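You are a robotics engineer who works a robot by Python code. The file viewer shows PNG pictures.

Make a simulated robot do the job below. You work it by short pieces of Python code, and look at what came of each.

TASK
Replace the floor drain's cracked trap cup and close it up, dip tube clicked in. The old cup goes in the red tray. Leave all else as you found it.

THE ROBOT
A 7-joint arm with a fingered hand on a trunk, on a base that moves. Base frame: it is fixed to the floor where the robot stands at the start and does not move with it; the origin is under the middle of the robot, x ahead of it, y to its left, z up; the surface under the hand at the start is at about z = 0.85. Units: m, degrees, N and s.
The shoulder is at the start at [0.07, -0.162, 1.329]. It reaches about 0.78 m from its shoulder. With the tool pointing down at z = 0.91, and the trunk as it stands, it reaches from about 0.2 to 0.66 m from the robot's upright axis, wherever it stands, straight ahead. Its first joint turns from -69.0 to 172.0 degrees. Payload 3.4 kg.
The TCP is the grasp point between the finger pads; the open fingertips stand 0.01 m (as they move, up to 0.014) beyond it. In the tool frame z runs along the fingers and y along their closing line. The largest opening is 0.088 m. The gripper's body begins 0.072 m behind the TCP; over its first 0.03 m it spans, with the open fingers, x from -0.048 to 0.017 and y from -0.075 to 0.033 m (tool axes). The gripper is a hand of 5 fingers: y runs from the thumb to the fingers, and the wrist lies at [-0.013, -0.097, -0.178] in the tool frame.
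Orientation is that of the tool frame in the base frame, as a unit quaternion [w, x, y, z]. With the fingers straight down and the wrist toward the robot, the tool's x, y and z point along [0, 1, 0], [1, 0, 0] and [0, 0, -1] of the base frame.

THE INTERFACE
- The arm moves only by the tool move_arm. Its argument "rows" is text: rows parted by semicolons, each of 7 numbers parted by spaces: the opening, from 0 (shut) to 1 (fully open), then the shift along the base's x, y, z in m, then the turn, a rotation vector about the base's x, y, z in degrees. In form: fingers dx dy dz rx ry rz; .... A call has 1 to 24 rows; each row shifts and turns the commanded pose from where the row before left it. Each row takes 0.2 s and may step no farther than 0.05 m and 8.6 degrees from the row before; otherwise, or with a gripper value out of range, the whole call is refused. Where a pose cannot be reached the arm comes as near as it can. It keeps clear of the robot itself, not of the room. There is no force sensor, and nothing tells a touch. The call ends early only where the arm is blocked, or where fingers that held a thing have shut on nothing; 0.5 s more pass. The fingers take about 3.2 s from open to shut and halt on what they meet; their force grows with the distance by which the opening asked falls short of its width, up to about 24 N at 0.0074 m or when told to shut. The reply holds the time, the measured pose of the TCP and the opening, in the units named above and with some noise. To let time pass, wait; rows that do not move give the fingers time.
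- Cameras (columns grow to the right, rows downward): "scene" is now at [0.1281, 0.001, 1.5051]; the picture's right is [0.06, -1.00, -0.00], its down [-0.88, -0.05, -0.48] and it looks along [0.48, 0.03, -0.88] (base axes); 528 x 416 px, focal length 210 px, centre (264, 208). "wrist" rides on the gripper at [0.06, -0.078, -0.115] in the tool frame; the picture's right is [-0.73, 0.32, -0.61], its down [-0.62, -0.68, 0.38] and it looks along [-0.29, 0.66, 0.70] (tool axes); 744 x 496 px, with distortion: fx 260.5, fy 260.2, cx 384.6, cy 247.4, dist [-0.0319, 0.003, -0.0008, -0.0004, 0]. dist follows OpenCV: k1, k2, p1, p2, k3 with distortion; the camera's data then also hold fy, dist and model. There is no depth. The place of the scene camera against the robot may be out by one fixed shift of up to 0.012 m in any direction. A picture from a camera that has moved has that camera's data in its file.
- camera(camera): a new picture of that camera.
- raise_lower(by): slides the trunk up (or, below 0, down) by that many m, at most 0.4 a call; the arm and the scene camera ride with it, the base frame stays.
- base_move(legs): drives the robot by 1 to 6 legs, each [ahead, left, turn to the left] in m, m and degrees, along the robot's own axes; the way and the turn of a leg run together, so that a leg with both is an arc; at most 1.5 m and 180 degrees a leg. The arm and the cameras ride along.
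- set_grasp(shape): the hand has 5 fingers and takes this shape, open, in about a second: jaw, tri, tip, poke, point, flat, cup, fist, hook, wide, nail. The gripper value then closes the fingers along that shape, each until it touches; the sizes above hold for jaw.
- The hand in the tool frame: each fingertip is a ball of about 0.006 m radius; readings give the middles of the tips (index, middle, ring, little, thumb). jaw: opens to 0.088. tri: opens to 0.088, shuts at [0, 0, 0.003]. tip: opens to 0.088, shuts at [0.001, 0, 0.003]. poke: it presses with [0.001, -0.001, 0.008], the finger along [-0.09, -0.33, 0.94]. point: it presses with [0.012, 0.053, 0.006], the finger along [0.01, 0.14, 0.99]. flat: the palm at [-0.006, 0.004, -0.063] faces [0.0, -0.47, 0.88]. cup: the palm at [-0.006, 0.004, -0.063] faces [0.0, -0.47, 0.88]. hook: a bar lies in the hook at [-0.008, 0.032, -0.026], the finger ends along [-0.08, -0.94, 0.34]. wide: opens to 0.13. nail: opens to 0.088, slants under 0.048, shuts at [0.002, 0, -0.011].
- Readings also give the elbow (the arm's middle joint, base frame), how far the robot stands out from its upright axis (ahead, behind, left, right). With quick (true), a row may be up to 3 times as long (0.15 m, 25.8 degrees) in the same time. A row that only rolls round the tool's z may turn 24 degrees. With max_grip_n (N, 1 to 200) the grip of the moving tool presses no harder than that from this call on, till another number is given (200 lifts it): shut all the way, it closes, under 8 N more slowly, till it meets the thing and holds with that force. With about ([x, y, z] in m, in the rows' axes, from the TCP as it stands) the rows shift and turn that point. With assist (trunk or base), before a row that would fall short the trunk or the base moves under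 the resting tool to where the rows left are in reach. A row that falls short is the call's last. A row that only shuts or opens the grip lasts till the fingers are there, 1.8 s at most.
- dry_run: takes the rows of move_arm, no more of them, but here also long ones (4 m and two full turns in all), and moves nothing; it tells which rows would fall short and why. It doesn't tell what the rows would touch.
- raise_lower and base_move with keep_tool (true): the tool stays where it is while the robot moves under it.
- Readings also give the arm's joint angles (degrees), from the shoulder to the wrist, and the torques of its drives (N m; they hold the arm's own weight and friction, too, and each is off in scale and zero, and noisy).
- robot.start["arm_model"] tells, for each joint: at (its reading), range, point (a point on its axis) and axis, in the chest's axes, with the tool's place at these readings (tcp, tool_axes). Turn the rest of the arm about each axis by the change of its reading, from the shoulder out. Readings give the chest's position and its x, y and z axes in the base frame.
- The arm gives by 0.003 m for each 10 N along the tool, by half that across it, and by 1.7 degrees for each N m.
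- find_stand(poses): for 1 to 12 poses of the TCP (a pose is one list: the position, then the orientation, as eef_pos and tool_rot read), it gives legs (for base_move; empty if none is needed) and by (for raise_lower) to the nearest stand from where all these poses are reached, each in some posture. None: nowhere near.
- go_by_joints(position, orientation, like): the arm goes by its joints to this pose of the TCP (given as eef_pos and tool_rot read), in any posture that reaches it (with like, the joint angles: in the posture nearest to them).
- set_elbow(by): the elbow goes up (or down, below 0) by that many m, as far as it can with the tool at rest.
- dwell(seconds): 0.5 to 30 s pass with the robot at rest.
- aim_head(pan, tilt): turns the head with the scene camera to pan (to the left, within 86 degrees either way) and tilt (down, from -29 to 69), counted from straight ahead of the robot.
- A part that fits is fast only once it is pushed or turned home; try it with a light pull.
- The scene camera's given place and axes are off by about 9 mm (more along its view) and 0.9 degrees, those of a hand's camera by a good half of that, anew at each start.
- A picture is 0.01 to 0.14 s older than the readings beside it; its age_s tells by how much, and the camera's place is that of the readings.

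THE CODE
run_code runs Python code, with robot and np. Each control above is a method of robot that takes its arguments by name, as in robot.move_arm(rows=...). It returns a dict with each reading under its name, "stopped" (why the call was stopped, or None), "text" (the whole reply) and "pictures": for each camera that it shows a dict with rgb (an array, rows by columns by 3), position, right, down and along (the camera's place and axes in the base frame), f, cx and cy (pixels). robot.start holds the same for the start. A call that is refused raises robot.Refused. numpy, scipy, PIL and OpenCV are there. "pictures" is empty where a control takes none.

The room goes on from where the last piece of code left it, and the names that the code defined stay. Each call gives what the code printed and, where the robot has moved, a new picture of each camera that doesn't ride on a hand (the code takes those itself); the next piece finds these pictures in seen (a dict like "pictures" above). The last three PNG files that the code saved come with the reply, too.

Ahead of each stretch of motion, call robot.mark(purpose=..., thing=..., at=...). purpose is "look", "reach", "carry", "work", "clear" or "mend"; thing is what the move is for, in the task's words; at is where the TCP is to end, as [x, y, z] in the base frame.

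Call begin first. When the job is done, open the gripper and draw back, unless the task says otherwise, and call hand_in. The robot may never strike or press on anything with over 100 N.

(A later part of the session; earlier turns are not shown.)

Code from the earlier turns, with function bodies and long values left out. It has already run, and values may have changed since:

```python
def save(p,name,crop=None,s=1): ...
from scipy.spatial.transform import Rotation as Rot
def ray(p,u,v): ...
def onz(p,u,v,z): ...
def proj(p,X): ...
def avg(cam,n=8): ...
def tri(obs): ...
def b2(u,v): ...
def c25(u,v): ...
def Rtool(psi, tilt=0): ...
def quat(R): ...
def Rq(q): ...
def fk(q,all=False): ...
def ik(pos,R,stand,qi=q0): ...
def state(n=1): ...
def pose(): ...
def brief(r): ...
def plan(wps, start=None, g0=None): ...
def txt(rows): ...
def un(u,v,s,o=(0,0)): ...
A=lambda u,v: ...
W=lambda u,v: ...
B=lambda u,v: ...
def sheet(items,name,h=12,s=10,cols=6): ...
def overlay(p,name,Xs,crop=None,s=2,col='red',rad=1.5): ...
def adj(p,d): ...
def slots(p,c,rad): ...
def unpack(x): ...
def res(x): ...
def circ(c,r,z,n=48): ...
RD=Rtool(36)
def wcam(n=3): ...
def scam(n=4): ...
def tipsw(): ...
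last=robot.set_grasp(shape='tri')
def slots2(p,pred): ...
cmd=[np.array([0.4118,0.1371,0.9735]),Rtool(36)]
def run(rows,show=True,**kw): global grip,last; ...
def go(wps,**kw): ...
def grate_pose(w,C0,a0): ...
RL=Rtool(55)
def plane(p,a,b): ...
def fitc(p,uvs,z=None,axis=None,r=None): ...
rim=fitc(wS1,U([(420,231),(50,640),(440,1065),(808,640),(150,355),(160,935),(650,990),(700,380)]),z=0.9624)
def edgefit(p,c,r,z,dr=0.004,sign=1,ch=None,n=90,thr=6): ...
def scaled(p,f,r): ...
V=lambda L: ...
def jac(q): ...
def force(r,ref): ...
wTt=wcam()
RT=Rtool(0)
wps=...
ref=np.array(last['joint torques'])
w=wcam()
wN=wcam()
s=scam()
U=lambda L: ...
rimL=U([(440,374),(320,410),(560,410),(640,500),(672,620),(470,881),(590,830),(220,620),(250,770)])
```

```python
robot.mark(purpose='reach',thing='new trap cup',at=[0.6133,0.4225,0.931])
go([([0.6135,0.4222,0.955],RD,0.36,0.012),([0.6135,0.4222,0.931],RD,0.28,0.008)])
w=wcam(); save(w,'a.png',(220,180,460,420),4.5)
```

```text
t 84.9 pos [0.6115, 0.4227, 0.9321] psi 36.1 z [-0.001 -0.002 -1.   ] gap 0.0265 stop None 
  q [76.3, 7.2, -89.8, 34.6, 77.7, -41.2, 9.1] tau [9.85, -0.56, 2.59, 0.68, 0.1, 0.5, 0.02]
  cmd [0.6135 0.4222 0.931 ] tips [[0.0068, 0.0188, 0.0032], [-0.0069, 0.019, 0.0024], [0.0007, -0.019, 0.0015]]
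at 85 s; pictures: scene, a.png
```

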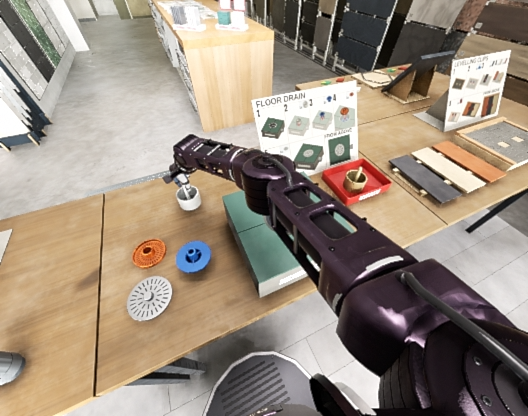

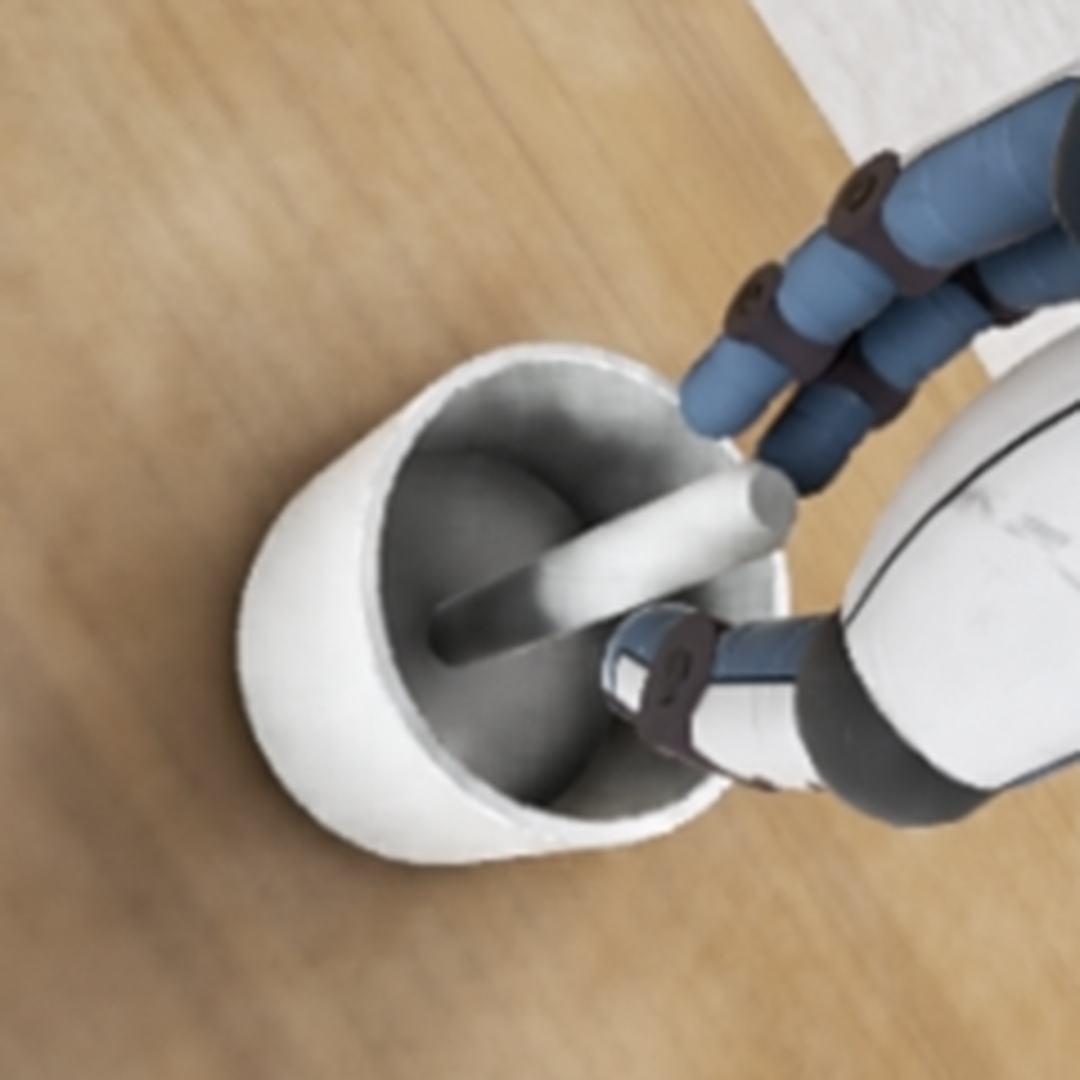

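```python
wN_tab=w; pN_tab=pose()
go([(cmd[0],RD,0,0.006)],max_grip_n=12)
w=wcam(); save(w,'a.png',(220,180,460,420),4.5); wN_g=w; pN_g=pose()
robot.mark(purpose='carry',thing='new trap cup',at=[0.412,0.1368,0.945])
go([([0.613,0.4222,0.95],RD,0,0.007)])
w=wcam(); save(w,'b.png',(220,180,460,420),4.5)
```

```text
t 86.9 pos [0.6115, 0.4226, 0.9322] psi 36.1 z [-0.001 -0.002 -1.   ] gap 0.0046 stop None 
  q [76.3, 7.3, -89.8, 34.7, 77.7, -41.2, 9.1] tau [9.97, -0.68, 2.72, 0.15, 0.13, 0.44, -0.05]
  cmd [0.6135 0.4222 0.931 ] tips [[0.0075, 0.0044, 0.0027], [-0.0081, 0.0076, 0.0037], [-0.0001, -0.0096, 0.0019]]
t 88.5 pos [0.6115, 0.422, 0.9506] psi 36.1 z [-0.001 -0.002 -1.   ] gap 0.0042 stop None 
  q [79.0, 9.0, -93.3, 38.5, 79.6, -42.0, 12.0] tau [10.02, -0.74, 3.51, -0.42, 0.19, 0.58, -0.06]
  cmd [0.613  0.4222 0.95  ] tips [[0.008, 0.0035, 0.0031], [-0.0081, 0.0076, 0.0037], [0.0015, -0.0086, 0.0018]]
at 89 s; pictures: scene, a.png, b.png
```

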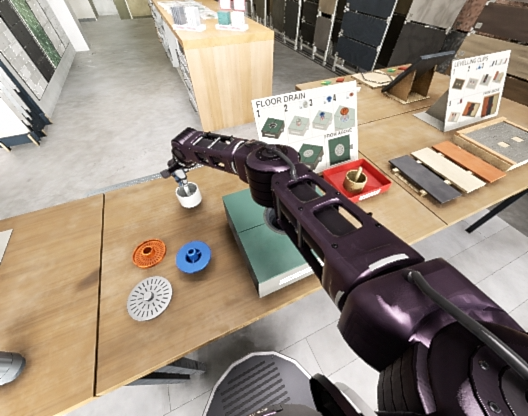

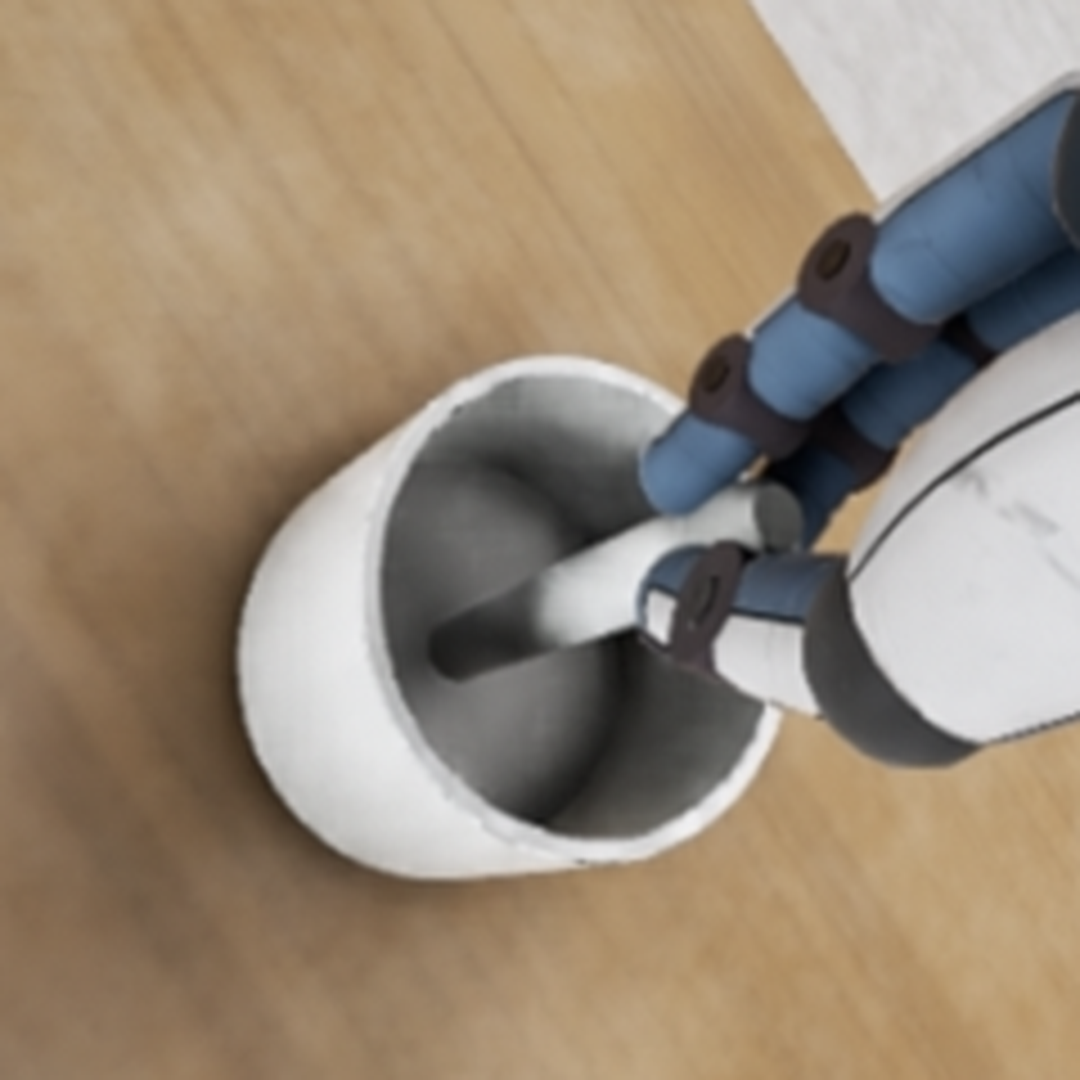

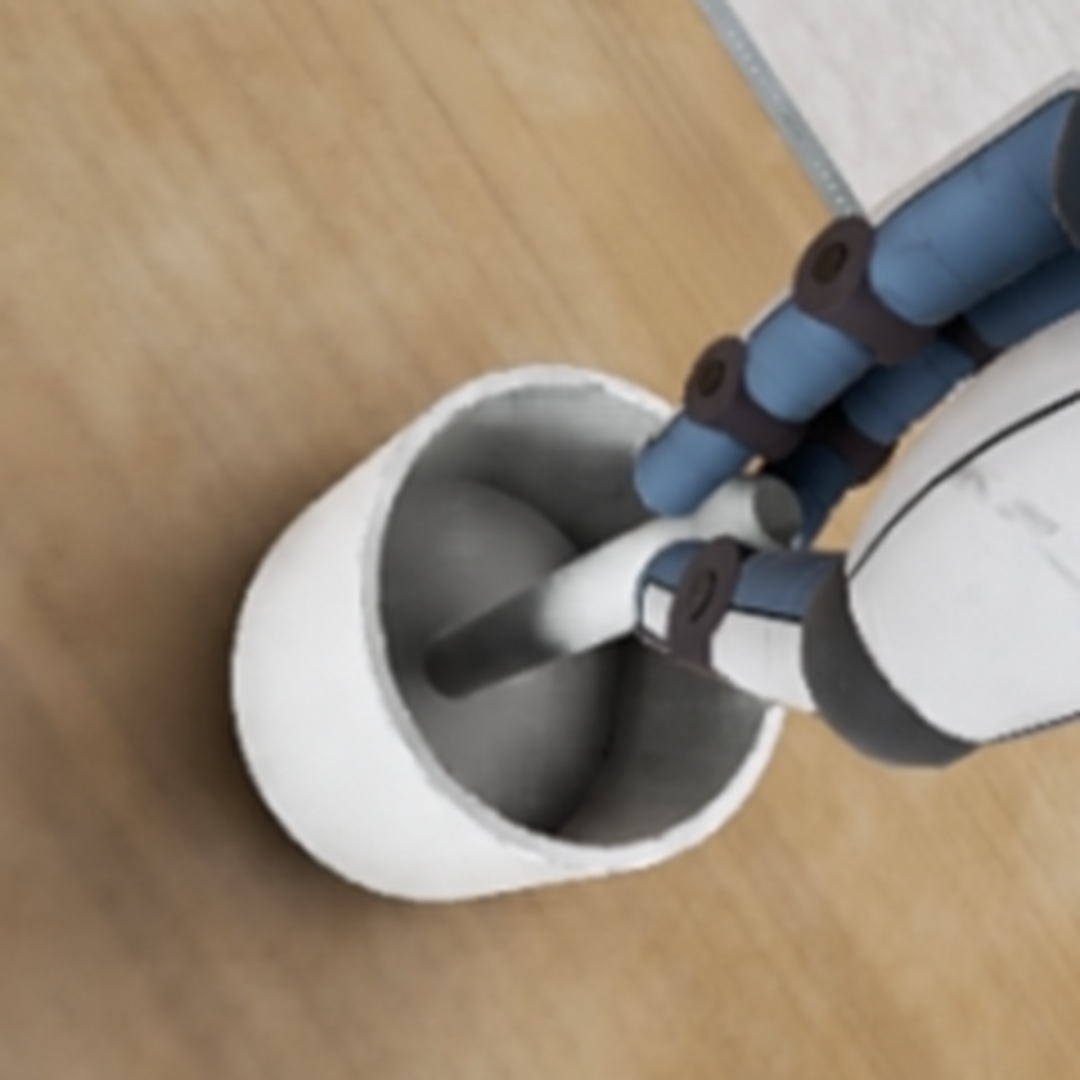

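```python
go([([0.608,0.417,1.03],RD,0,0.022),([0.575,0.375,1.07],RD,0,0.03),([0.44,0.18,1.07],RD,0,0.033),([0.413,0.140,1.058],RD,0,0.018)])
w=wcam(); save(w,'a.png',(220,180,460,420),4.5); s=scam(); save(s,'b.png',(250,165,325,240),14)
f=edgefit(w,rim,0.055,0.9624,thr=20); print(f)
```

```text
t 93.2 pos [0.4123, 0.1391, 1.057] psi 36.1 z [-0.001 -0.002 -1.   ] gap 0.004 stop None 
  q [93.1, 82.0, -94.7, 126.2, 73.1, -54.7, 27.5] tau [4.0, -1.24, 5.51, -0.66, 0.0, 0.44, -0.01]
  cmd [0.413 0.14  1.058] tips [[0.008, 0.0035, 0.0031], [-0.0081, 0.0076, 0.0037], [-0.0003, -0.0093, 0.0021]]
[ 0.4095  0.1384  0.9624  0.0555  0.0001 59.    ]
at 93 s; pictures: scene, a.png, b.png
```

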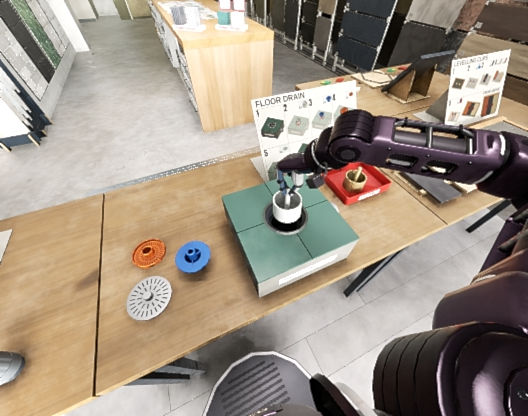

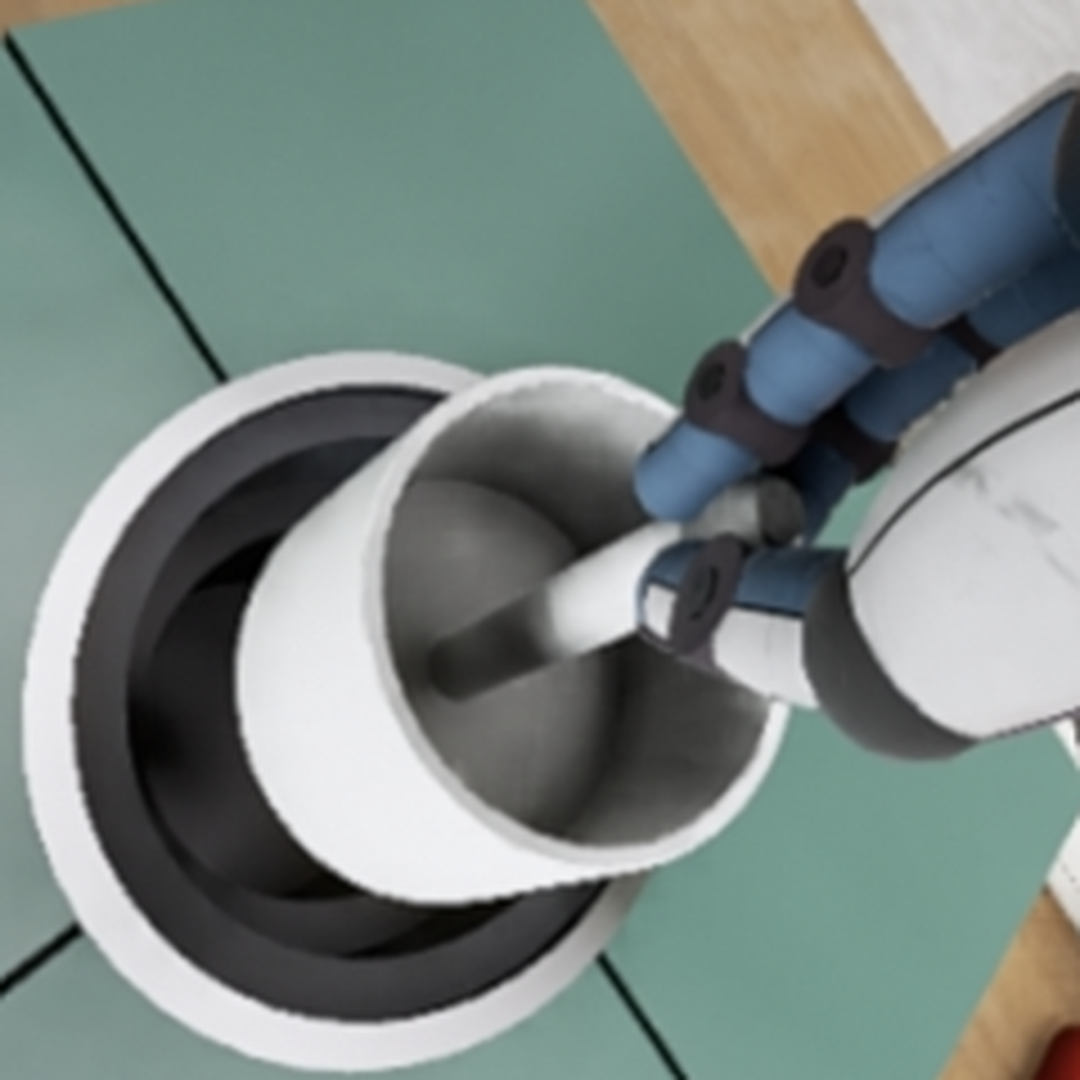

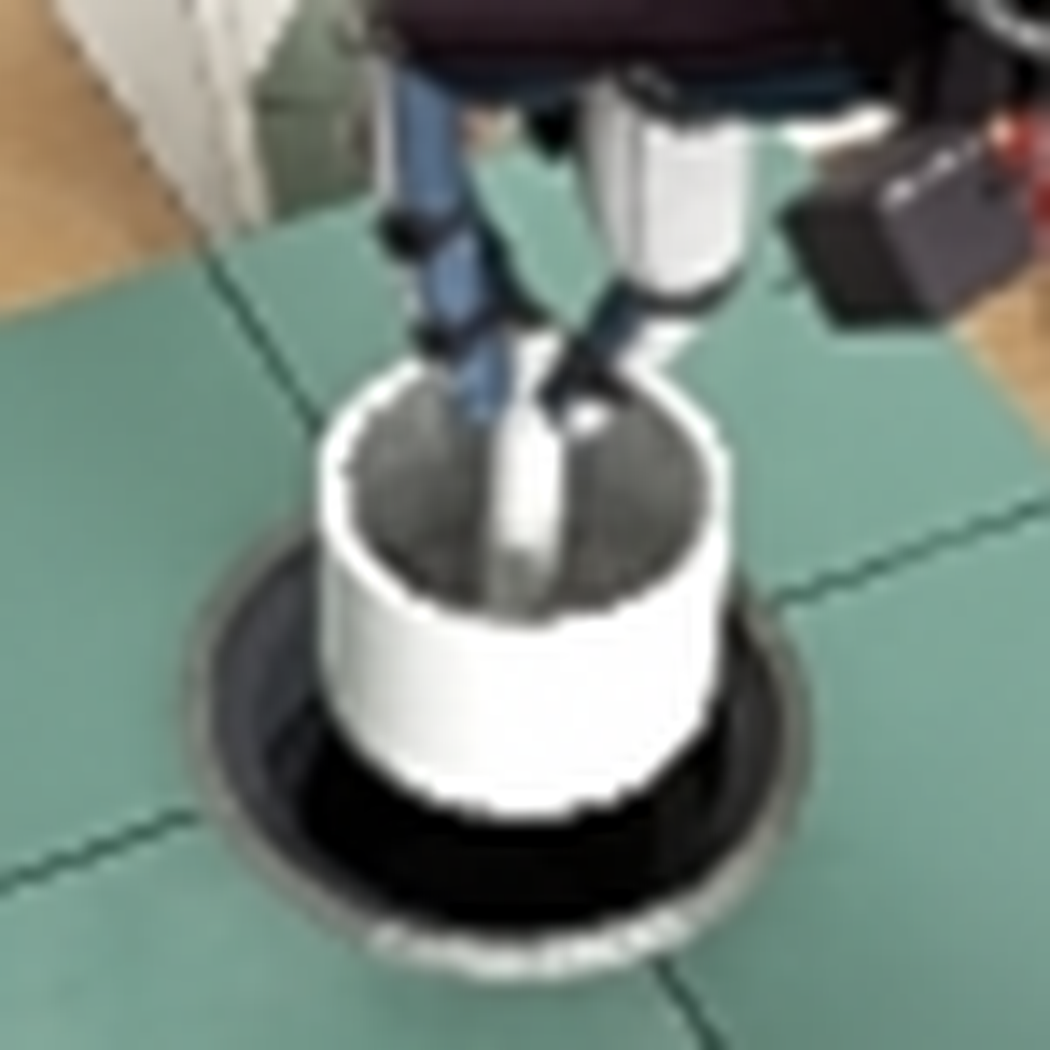

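```python
U=lambda L:[un(u,v,4.5,(220,180)) for u,v in L]
def cupaxis(w,p,top,base):
    a=onz(w,*U([top])[0],p[2]+0.0105); b=onz(w,*U([base])[0],p[2]-0.0755); return a,b
a0,b0=cupaxis(wN_tab,pN_tab[0],(772,499),(458,633)); print(a0-pN_tab[0],b0-pN_tab[0])
p=pose()[0]; a1,b1=cupaxis(w,p,(779,508),(458,665)); print(a1-p,b1-p)
print(edgefit(wN_tab,b0,0.0365,pN_tab[0][2]-0.079,dr=0.002,sign=-1,thr=25)[:4]-[*pN_tab[0],0], edgefit(w,b1,0.0365,p[2]-0.079,dr=0.002,sign=-1,thr=25)[:4]-[*p,0])
up=(a1-b1)-((a0-b0)*[1,1,0]); up/=np.linalg.norm(up); print(up)
```

```text
[-0.003   0.003   0.0105] [-0.0023  0.003  -0.0755]
[-0.002   0.0011  0.0105] [-0.0039 -0.0025 -0.0755]
[-0.001   0.0027 -0.079   0.0366] [-0.0016 -0.0029 -0.079   0.0375]
[0.0309 0.041  0.9987]
at 93 s; pictures: none, as the robot has not moved
```

```python
def righting(up):
    v=np.cross(up,[0,0,1]); return Rot.from_rotvec(v/np.linalg.norm(v)*np.arcsin(np.linalg.norm(v))).as_matrix()
up=np.array([0.024,0.043,1]); up/=np.linalg.norm(up); RC=righting(up)@RD
go([([0.4128,0.1382,1.035],RC,0,0.012),([0.4128,0.1382,1.006],RC,0,0.01)])
w=wcam(); save(w,'a.png',(220,180,460,420),4.5); s=scam(); save(s,'b.png',(250,165,325,240),14)
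f=edgefit(w,rim,0.055,0.9624,thr=20); print(f,f[:2]-pose()[0][:2])
```

```text
t 94.5 pos [0.412, 0.1375, 1.0059] psi 36.2 z [ 0.023  0.045 -0.999] gap 0.004 stop None 
  q [85.0, 83.0, -98.6, 125.3, 63.2, -42.9, 30.9] tau [3.56, 0.03, 5.37, 0.35, -0.03, 0.5, -0.07]
  cmd [0.4128 0.1382 1.006 ] tips [[0.008, 0.0035, 0.0031], [-0.0081, 0.0076, 0.0037], [-0.0003, -0.0093, 0.0021]]
[ 0.4098  0.1365  0.9624  0.0555  0.0001 72.    ] [-0.0022 -0.001 ]
at 95 s; pictures: scene, a.png, b.png
```

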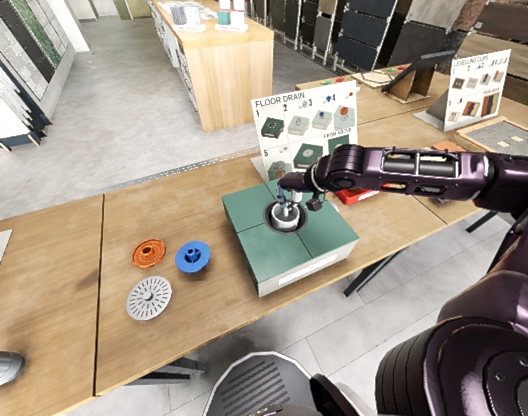

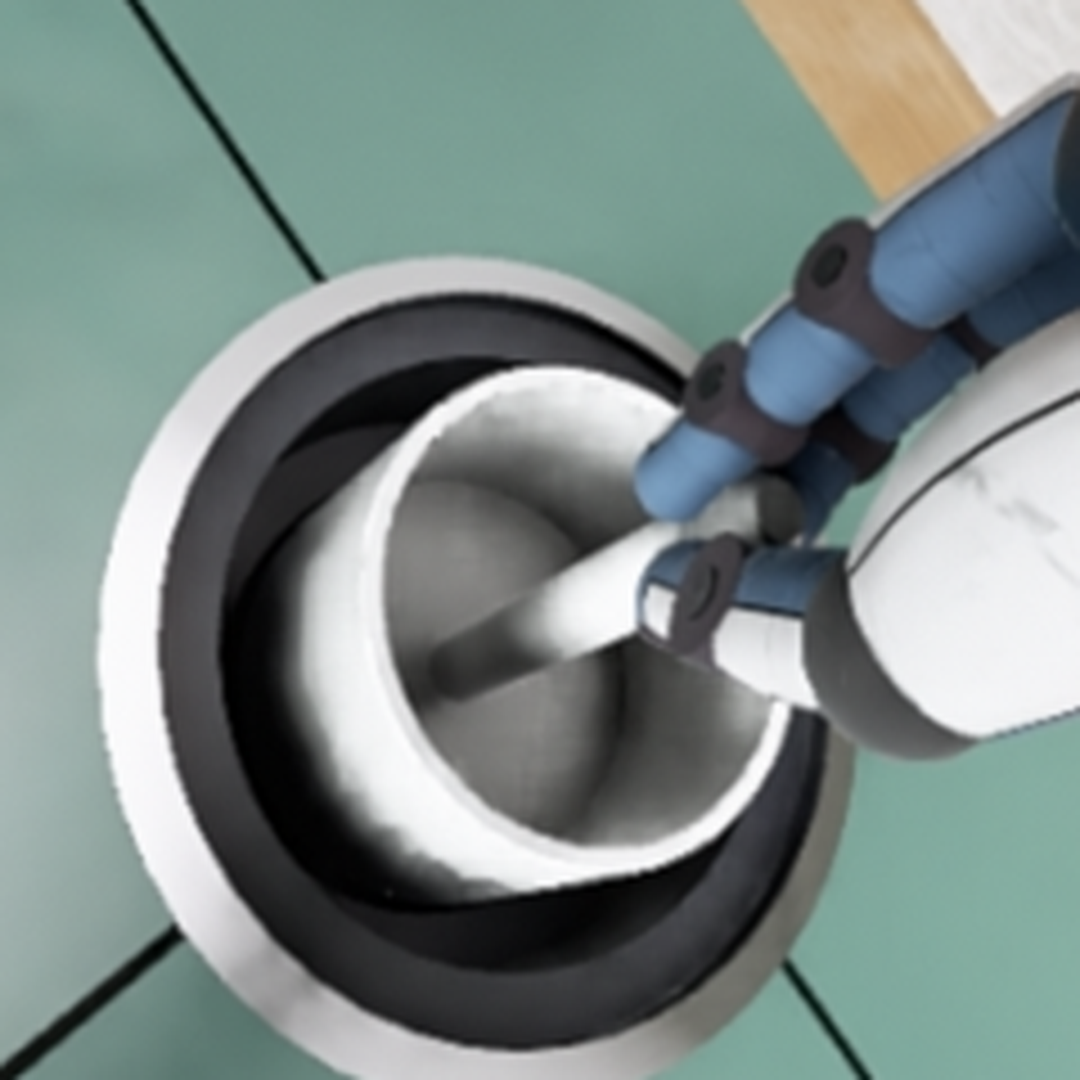

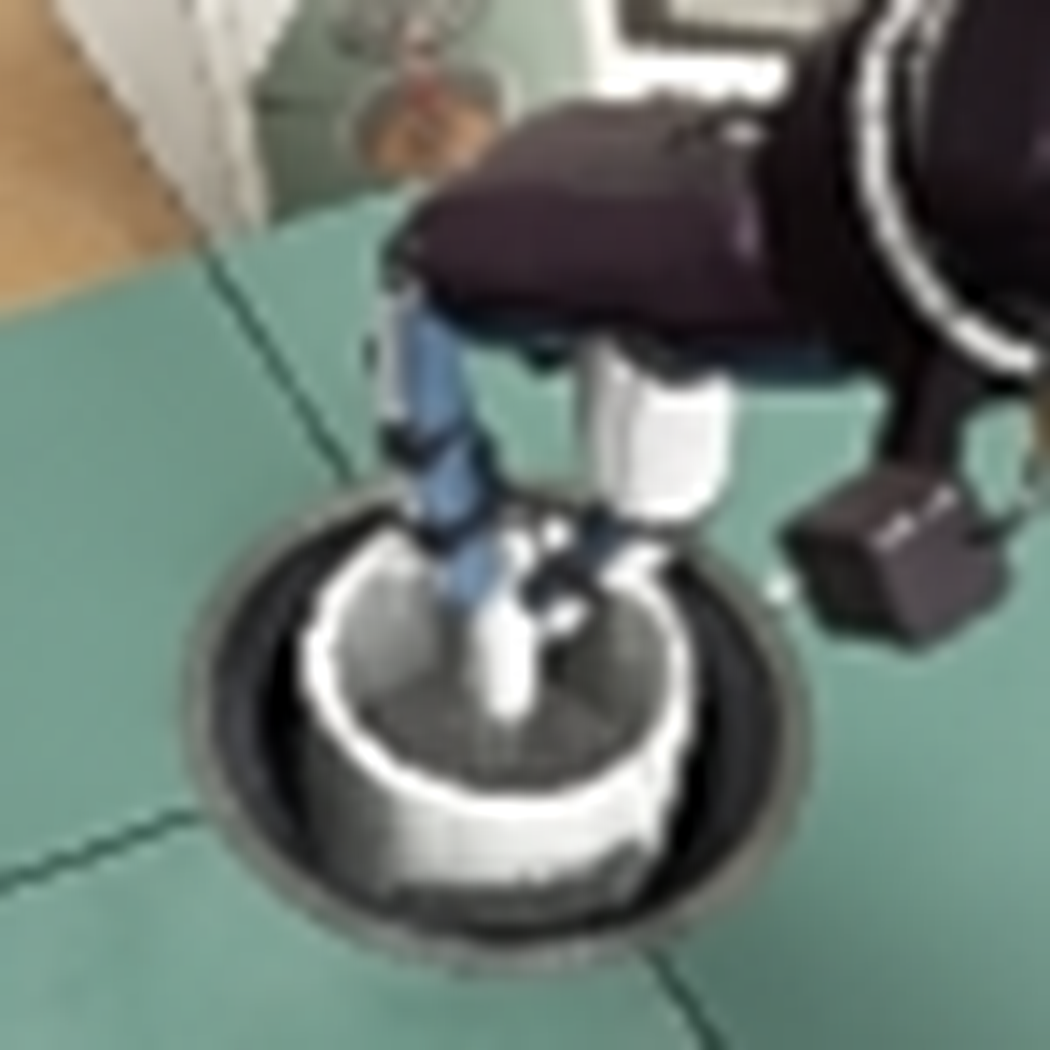

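```python
print([x-pose()[0] for x in cupaxis(w,pose()[0],(779,508),(458,665))])
ref=np.array(last['joint torques'])
go([([0.4128,0.1367,1.002],RC,0,0.005),([0.4128,0.1367,0.988],RC,0,0.004)]); F=force(last,ref); print(F)
w=wcam(); save(w,'b.png',(220,180,460,420),4.5)
if F[2]<3:
    go([([0.4128,0.1367,0.952],RC,0,0.007),([0.4128,0.1367,0.9445],RC,0,0.0025)]); print(force(last,[4.1,1.4,5.0,0.7,0.03,0.33,-0.04]))
w=wcam(); save(w,'a.png',(220,180,460,420),4.5)
f=edgefit(w,rim,0.055,0.9624,thr=20); print(f,f[:2]-pose()[0][:2])
```

```text
[array([-0.0021, -0.0008,  0.0105]), array([-0.0018, -0.0004, -0.0755])]
t 95.9 pos [0.4128, 0.1358, 0.9883] psi 36.2 z [ 0.023  0.045 -0.999] gap 0.004 stop None 
  q [82.5, 82.5, -99.7, 124.3, 59.8, -40.2, 32.4] tau [3.53, 0.69, 5.12, 0.7, -0.01, 0.46, 0.0]
  cmd [0.4128 0.1367 0.988 ] tips [[0.008, 0.0035, 0.0031], [-0.0081, 0.0076, 0.0037], [-0.0003, -0.0093, 0.0021]]
[ 0.9382  0.4373 -0.6098]
t 97.9 pos [0.4123, 0.1357, 0.9455] psi 36.2 z [ 0.023  0.045 -0.999] gap 0.004 stop None 
  q [79.3, 79.8, -105.6, 120.7, 50.0, -33.3, 38.6] tau [3.58, 1.23, 4.69, 0.34, 0.01, 0.23, -0.05]
  cmd [0.4128 0.1367 0.9445] tips [[0.008, 0.0035, 0.0031], [-0.0081, 0.0076, 0.0037], [-0.0003, -0.0093, 0.0021]]
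[-0.8821 -0.2922  1.9577]
[ 0.4092  0.1378  0.9624  0.0555  0.0001 66.    ] [-0.0031  0.0021]
at 98 s; pictures: scene, b.png, a.png
```

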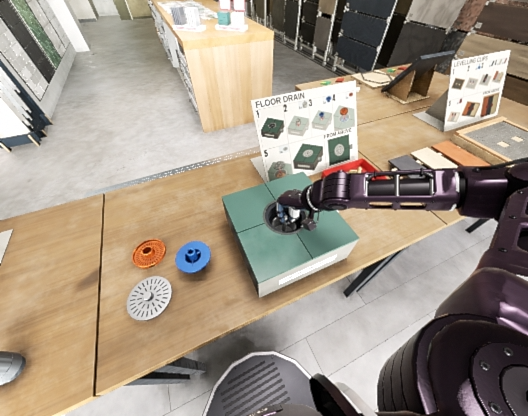

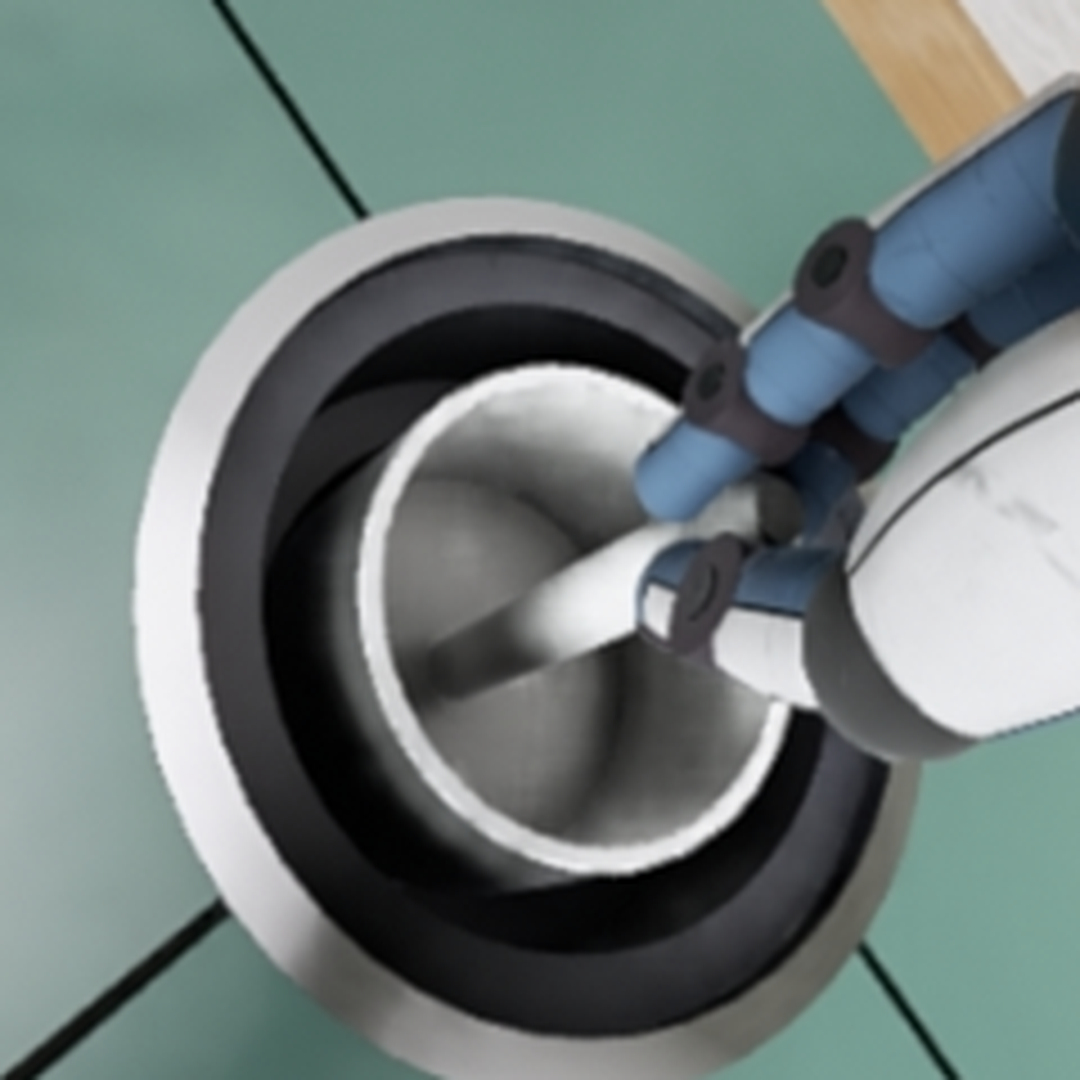

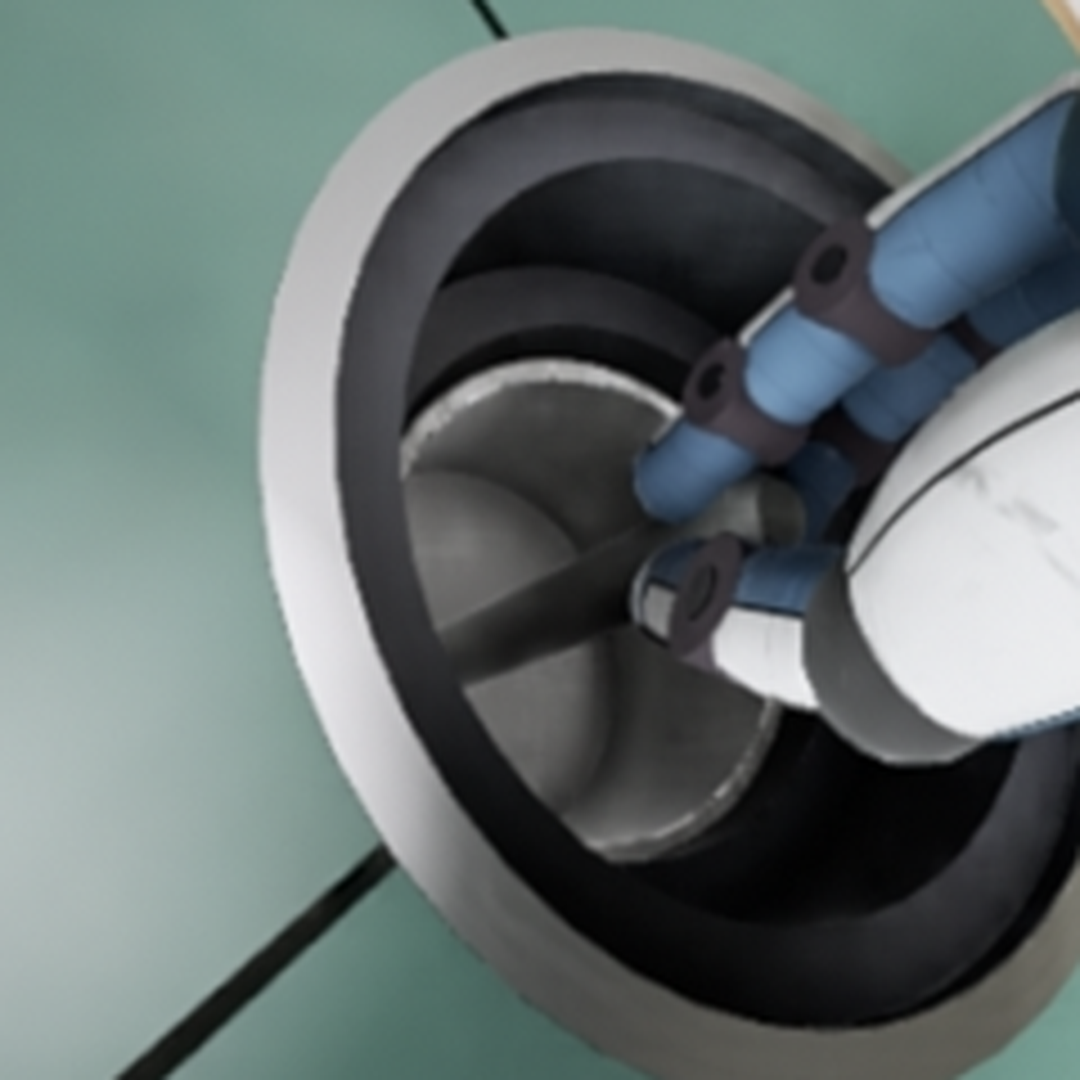

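```python
refD=np.array([4.1,1.4,5.0,0.7,0.03,0.33,-0.04])
go([([0.4124,0.1382,0.9428],RC,0,0.0015)]); print(force(last,refD))
robot.mark(purpose='clear',thing='new trap cup',at=[0.4105,0.1385,0.99])
go([(cmd[0],RC,0.33,0.01),([0.4115,0.1385,0.99],RD,0.42,0.016)])
w=wcam(); wC2=w; f=edgefit(w,rim,0.055,0.9624,thr=20); print(f)
overlay(w,'a.png',np.r_[circ(f,0.0046,0.9551,16),circ(f,0.0361,0.9149)],(240,210,440,410),5.5)
```

```text
t 98.6 pos [0.4127, 0.1376, 0.9448] psi 36.1 z [ 0.027  0.045 -0.999] gap 0.004 stop None 
  q [78.9, 79.4, -105.5, 120.7, 49.2, -33.4, 39.5] tau [3.37, 0.74, 4.37, 0.91, 0.14, 0.25, 0.03]
  cmd [0.4124 0.1382 0.9428] tips [[0.008, 0.0035, 0.0031], [-0.0081, 0.0076, 0.0037], [-0.0003, -0.0093, 0.0021]]
[ 0.1844 -0.8587  2.1586]
t 100.7 pos [0.4089, 0.138, 0.9903] psi 36.3 z [ 0.001  0.002 -1.   ] gap 0.0364 stop None 
  q [85.3, 81.1, -101.5, 124.6, 60.4, -44.0, 32.8] tau [4.01, 0.26, 5.25, -0.02, 0.11, 0.38, -0.08]
  cmd [0.4115 0.1385 0.99  ] tips [[0.0077, 0.024, 0.0039], [-0.0074, 0.0246, 0.0037], [0.0001, -0.0247, 0.0023]]
[ 0.41    0.1372  0.9624  0.0556  0.0001 64.    ]
at 101 s; pictures: scene, a.png
```

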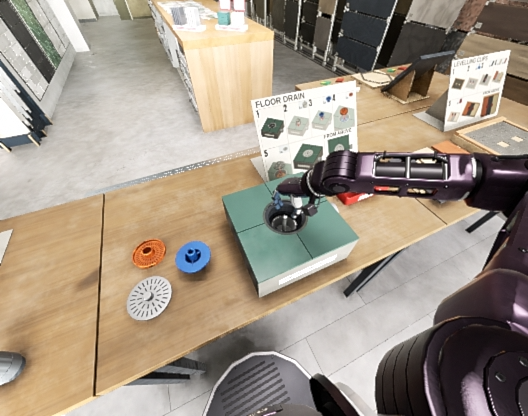

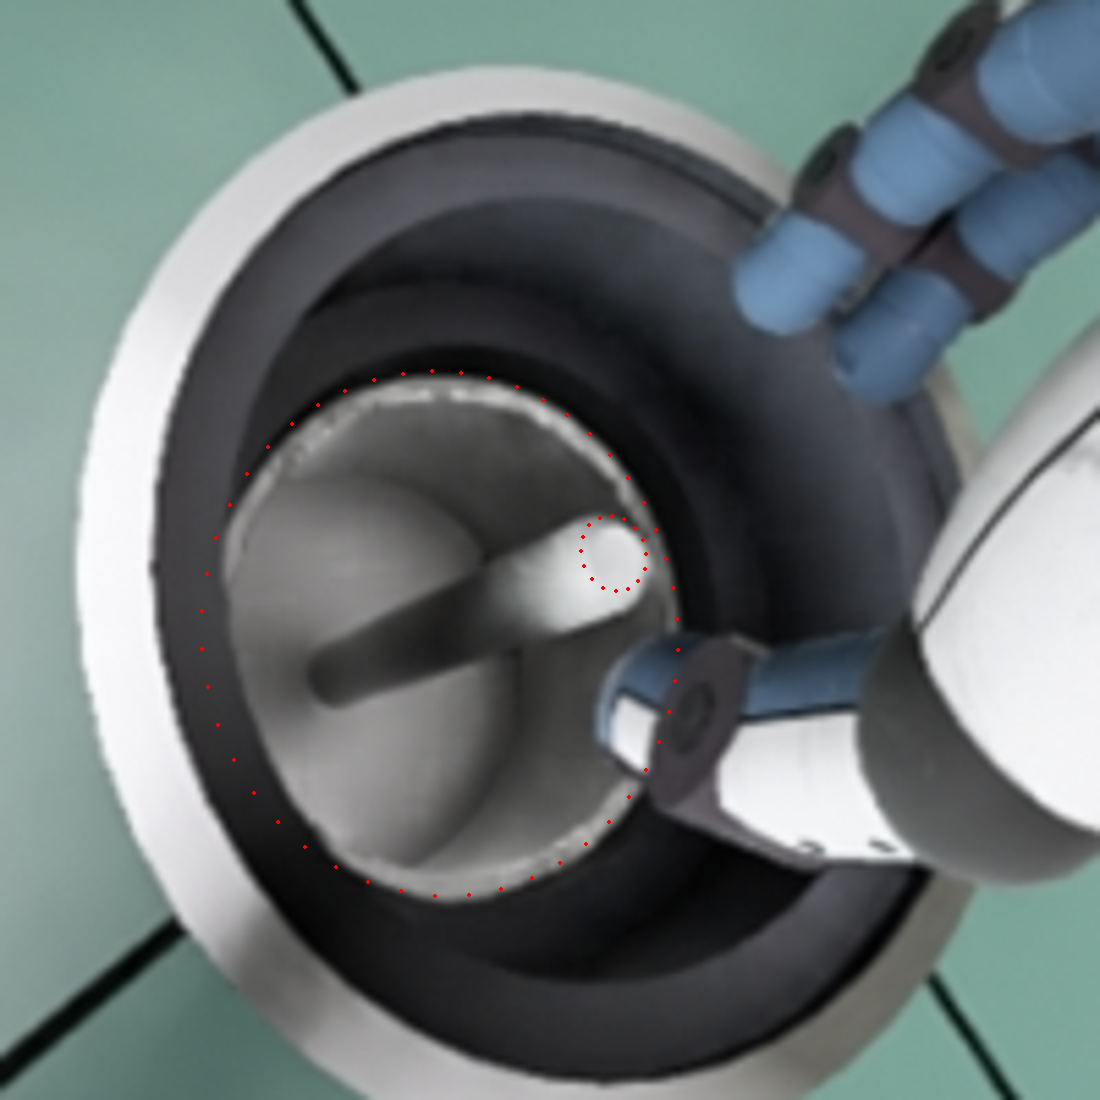

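```python
ft=edgefit(wTt,[0.372,0.403],0.0455,0.8955,dr=0.006,ch=[1,0,-1],thr=15); print(ft)
off=np.array([0.0025,-0.001,0])
t=ft[:2]-(RL@off)[:2]+[0.0008,0.0003]; print(t)
robot.mark(purpose='reach',thing='dip tube',at=[float(t[0]),float(t[1]),0.911])
go([([0.40,0.21,1.015],Rtool(40),0.45,0.03),([0.378,0.37,1.005],Rtool(52),0.45,0.042),([*t,0.975],RL,0.45,0.025),([*t,0.945],RL,0.45,0.015)])
w=wcam(); ft=edgefit(w,ft,0.0455,0.8955,dr=0.004,ch=[1,0,-1],thr=15); print(ft, RL.T@(ft[:3]-pose()[0]))
overlay(w,'a.png',np.r_[circ(ft,ft[3],ft[2]),circ(ft,0.011,0.9203,24)],(220,180,460,420),4.5)
```

```text
[ 0.3739  0.4018  0.8955  0.0472  0.0001 78.    ]
[0.3773 0.4015]
t 103.6 pos [0.3766, 0.4017, 0.9441] psi 55.2 z [ 0.003 -0.003 -1.   ] gap 0.0396 stop None 
  q [79.8, 34.4, -101.4, 114.2, 44.9, -52.7, 54.2] tau [7.23, 0.63, 5.31, 1.16, -0.13, 0.3, -0.04]
  cmd [0.3773 0.4015 0.945 ] tips [[0.007, 0.0247, 0.0039], [-0.0082, 0.0257, 0.0033], [0.0001, -0.0261, 0.0025]]
[ 0.373   0.4001  0.8955  0.0468  0.0001 79.    ] [ 0.0021 -0.0034  0.0486]
at 104 s; pictures: scene, a.png
```

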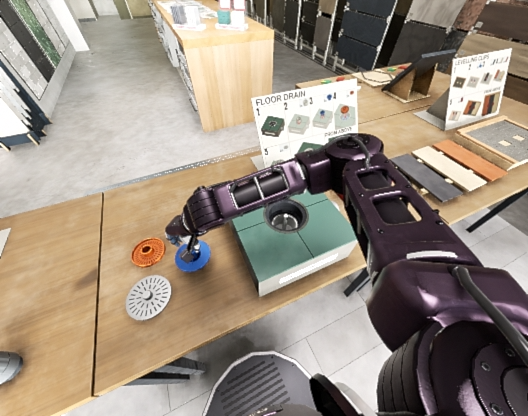

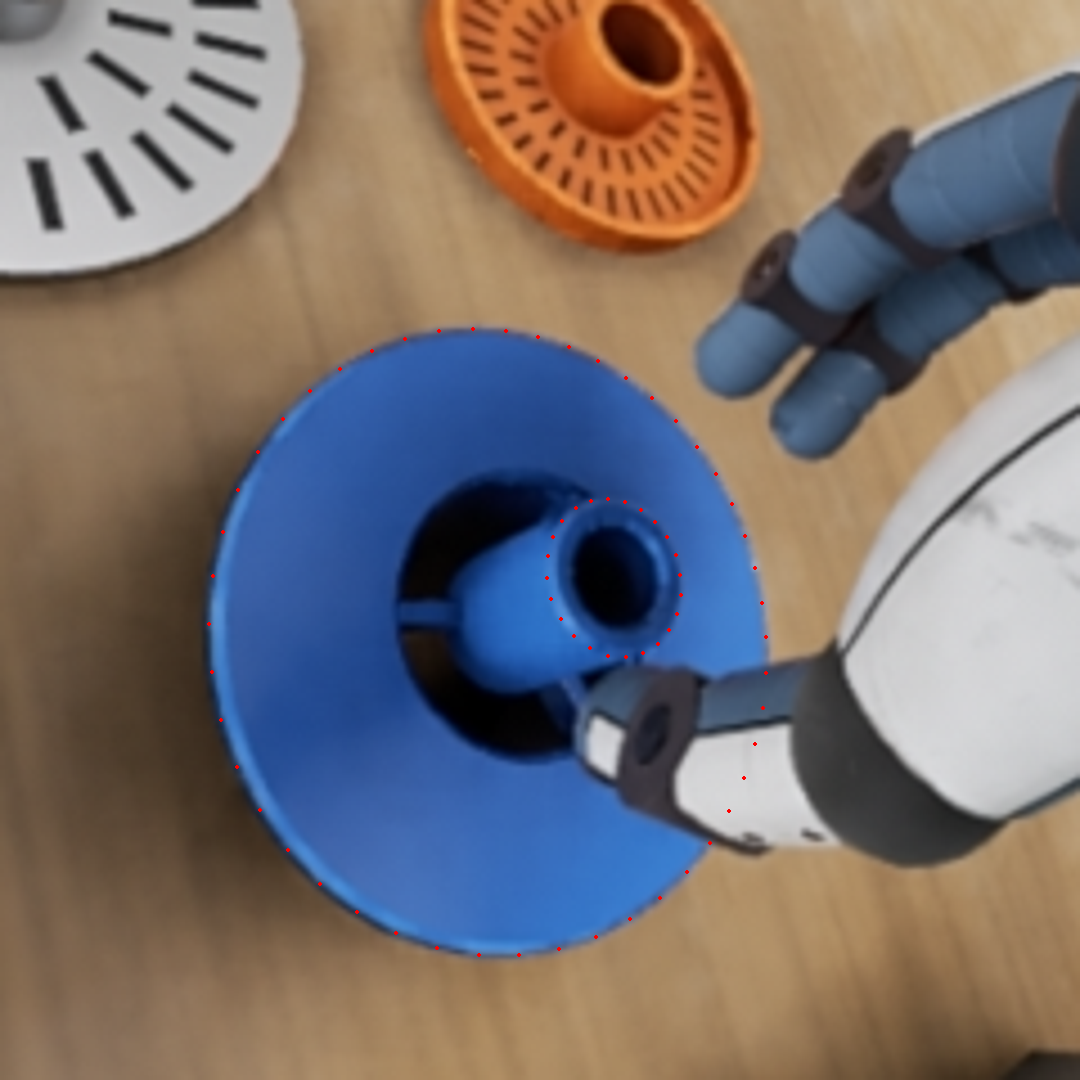

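```python
t=cmd[0][:2]+(RL@np.array([-0.0007,-0.0016,0]))[:2]
go([([*t,0.925],RL,0.42,0.01),([*t,0.911],RL,0.38,0.007)])
w=wcam(); wT_tab=w; pT_tab=pose(); ft=edgefit(w,ft,0.0465,0.8955,dr=0.004,ch=[1,0,-1],thr=15); print(ft, RL.T@(ft[:3]-pose()[0]))
save(w,'a.png',(220,180,460,420),4.5)
go([(cmd[0],RL,0,0.006)],max_grip_n=14)
w=wcam(); save(w,'b.png',(220,180,460,420),4.5)
robot.mark(purpose='carry',thing='dip tube',at=[0.412,0.137,0.95])
go([([*t,0.935],RL,0,0.008)])
w=wcam(); save(w,'c.png',(220,180,460,420),4.5)
```

```text
t 105.0 pos [0.3765, 0.4008, 0.9095] psi 55.2 z [ 0.003 -0.003 -1.   ] gap 0.0334 stop None 
  q [74.8, 33.6, -102.9, 110.7, 39.2, -49.7, 55.0] tau [7.43, 0.41, 5.4, 1.48, -0.03, 0.22, 0.02]
  cmd [0.377  0.3998 0.911 ] tips [[0.0072, 0.0217, 0.0034], [-0.0069, 0.0225, 0.0027], [0.0001, -0.0227, 0.0019]]
[ 0.3738  0.4027  0.8955  0.0466  0.0001 65.    ] [0.0034 0.     0.014 ]
t 106.8 pos [0.3769, 0.4004, 0.9099] psi 55.2 z [ 0.003 -0.003 -1.   ] gap 0.0143 stop None 
  q [74.8, 33.6, -102.9, 110.8, 39.2, -49.7, 55.0] tau [6.91, -0.02, 5.19, 1.27, -0.13, 0.28, 0.0]
  cmd [0.377  0.3998 0.911 ] tips [[0.0071, 0.0114, 0.004], [-0.0071, 0.0099, 0.0023], [0.0002, -0.0156, 0.0029]]
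t 107.9 pos [0.3758, 0.4006, 0.9335] psi 55.2 z [ 0.003 -0.003 -1.   ] gap 0.0136 stop None 
  q [77.6, 34.3, -101.8, 113.0, 42.6, -51.7, 54.3] tau [7.24, -0.43, 5.7, 0.71, -0.1, 0.33, -0.07]
  cmd [0.377  0.3998 0.935 ] tips [[0.0074, 0.0128, 0.0046], [-0.0077, 0.0103, 0.0032], [0.0002, -0.0156, 0.0029]]
at 108 s; pictures: scene, a.png, b.png, c.png
```

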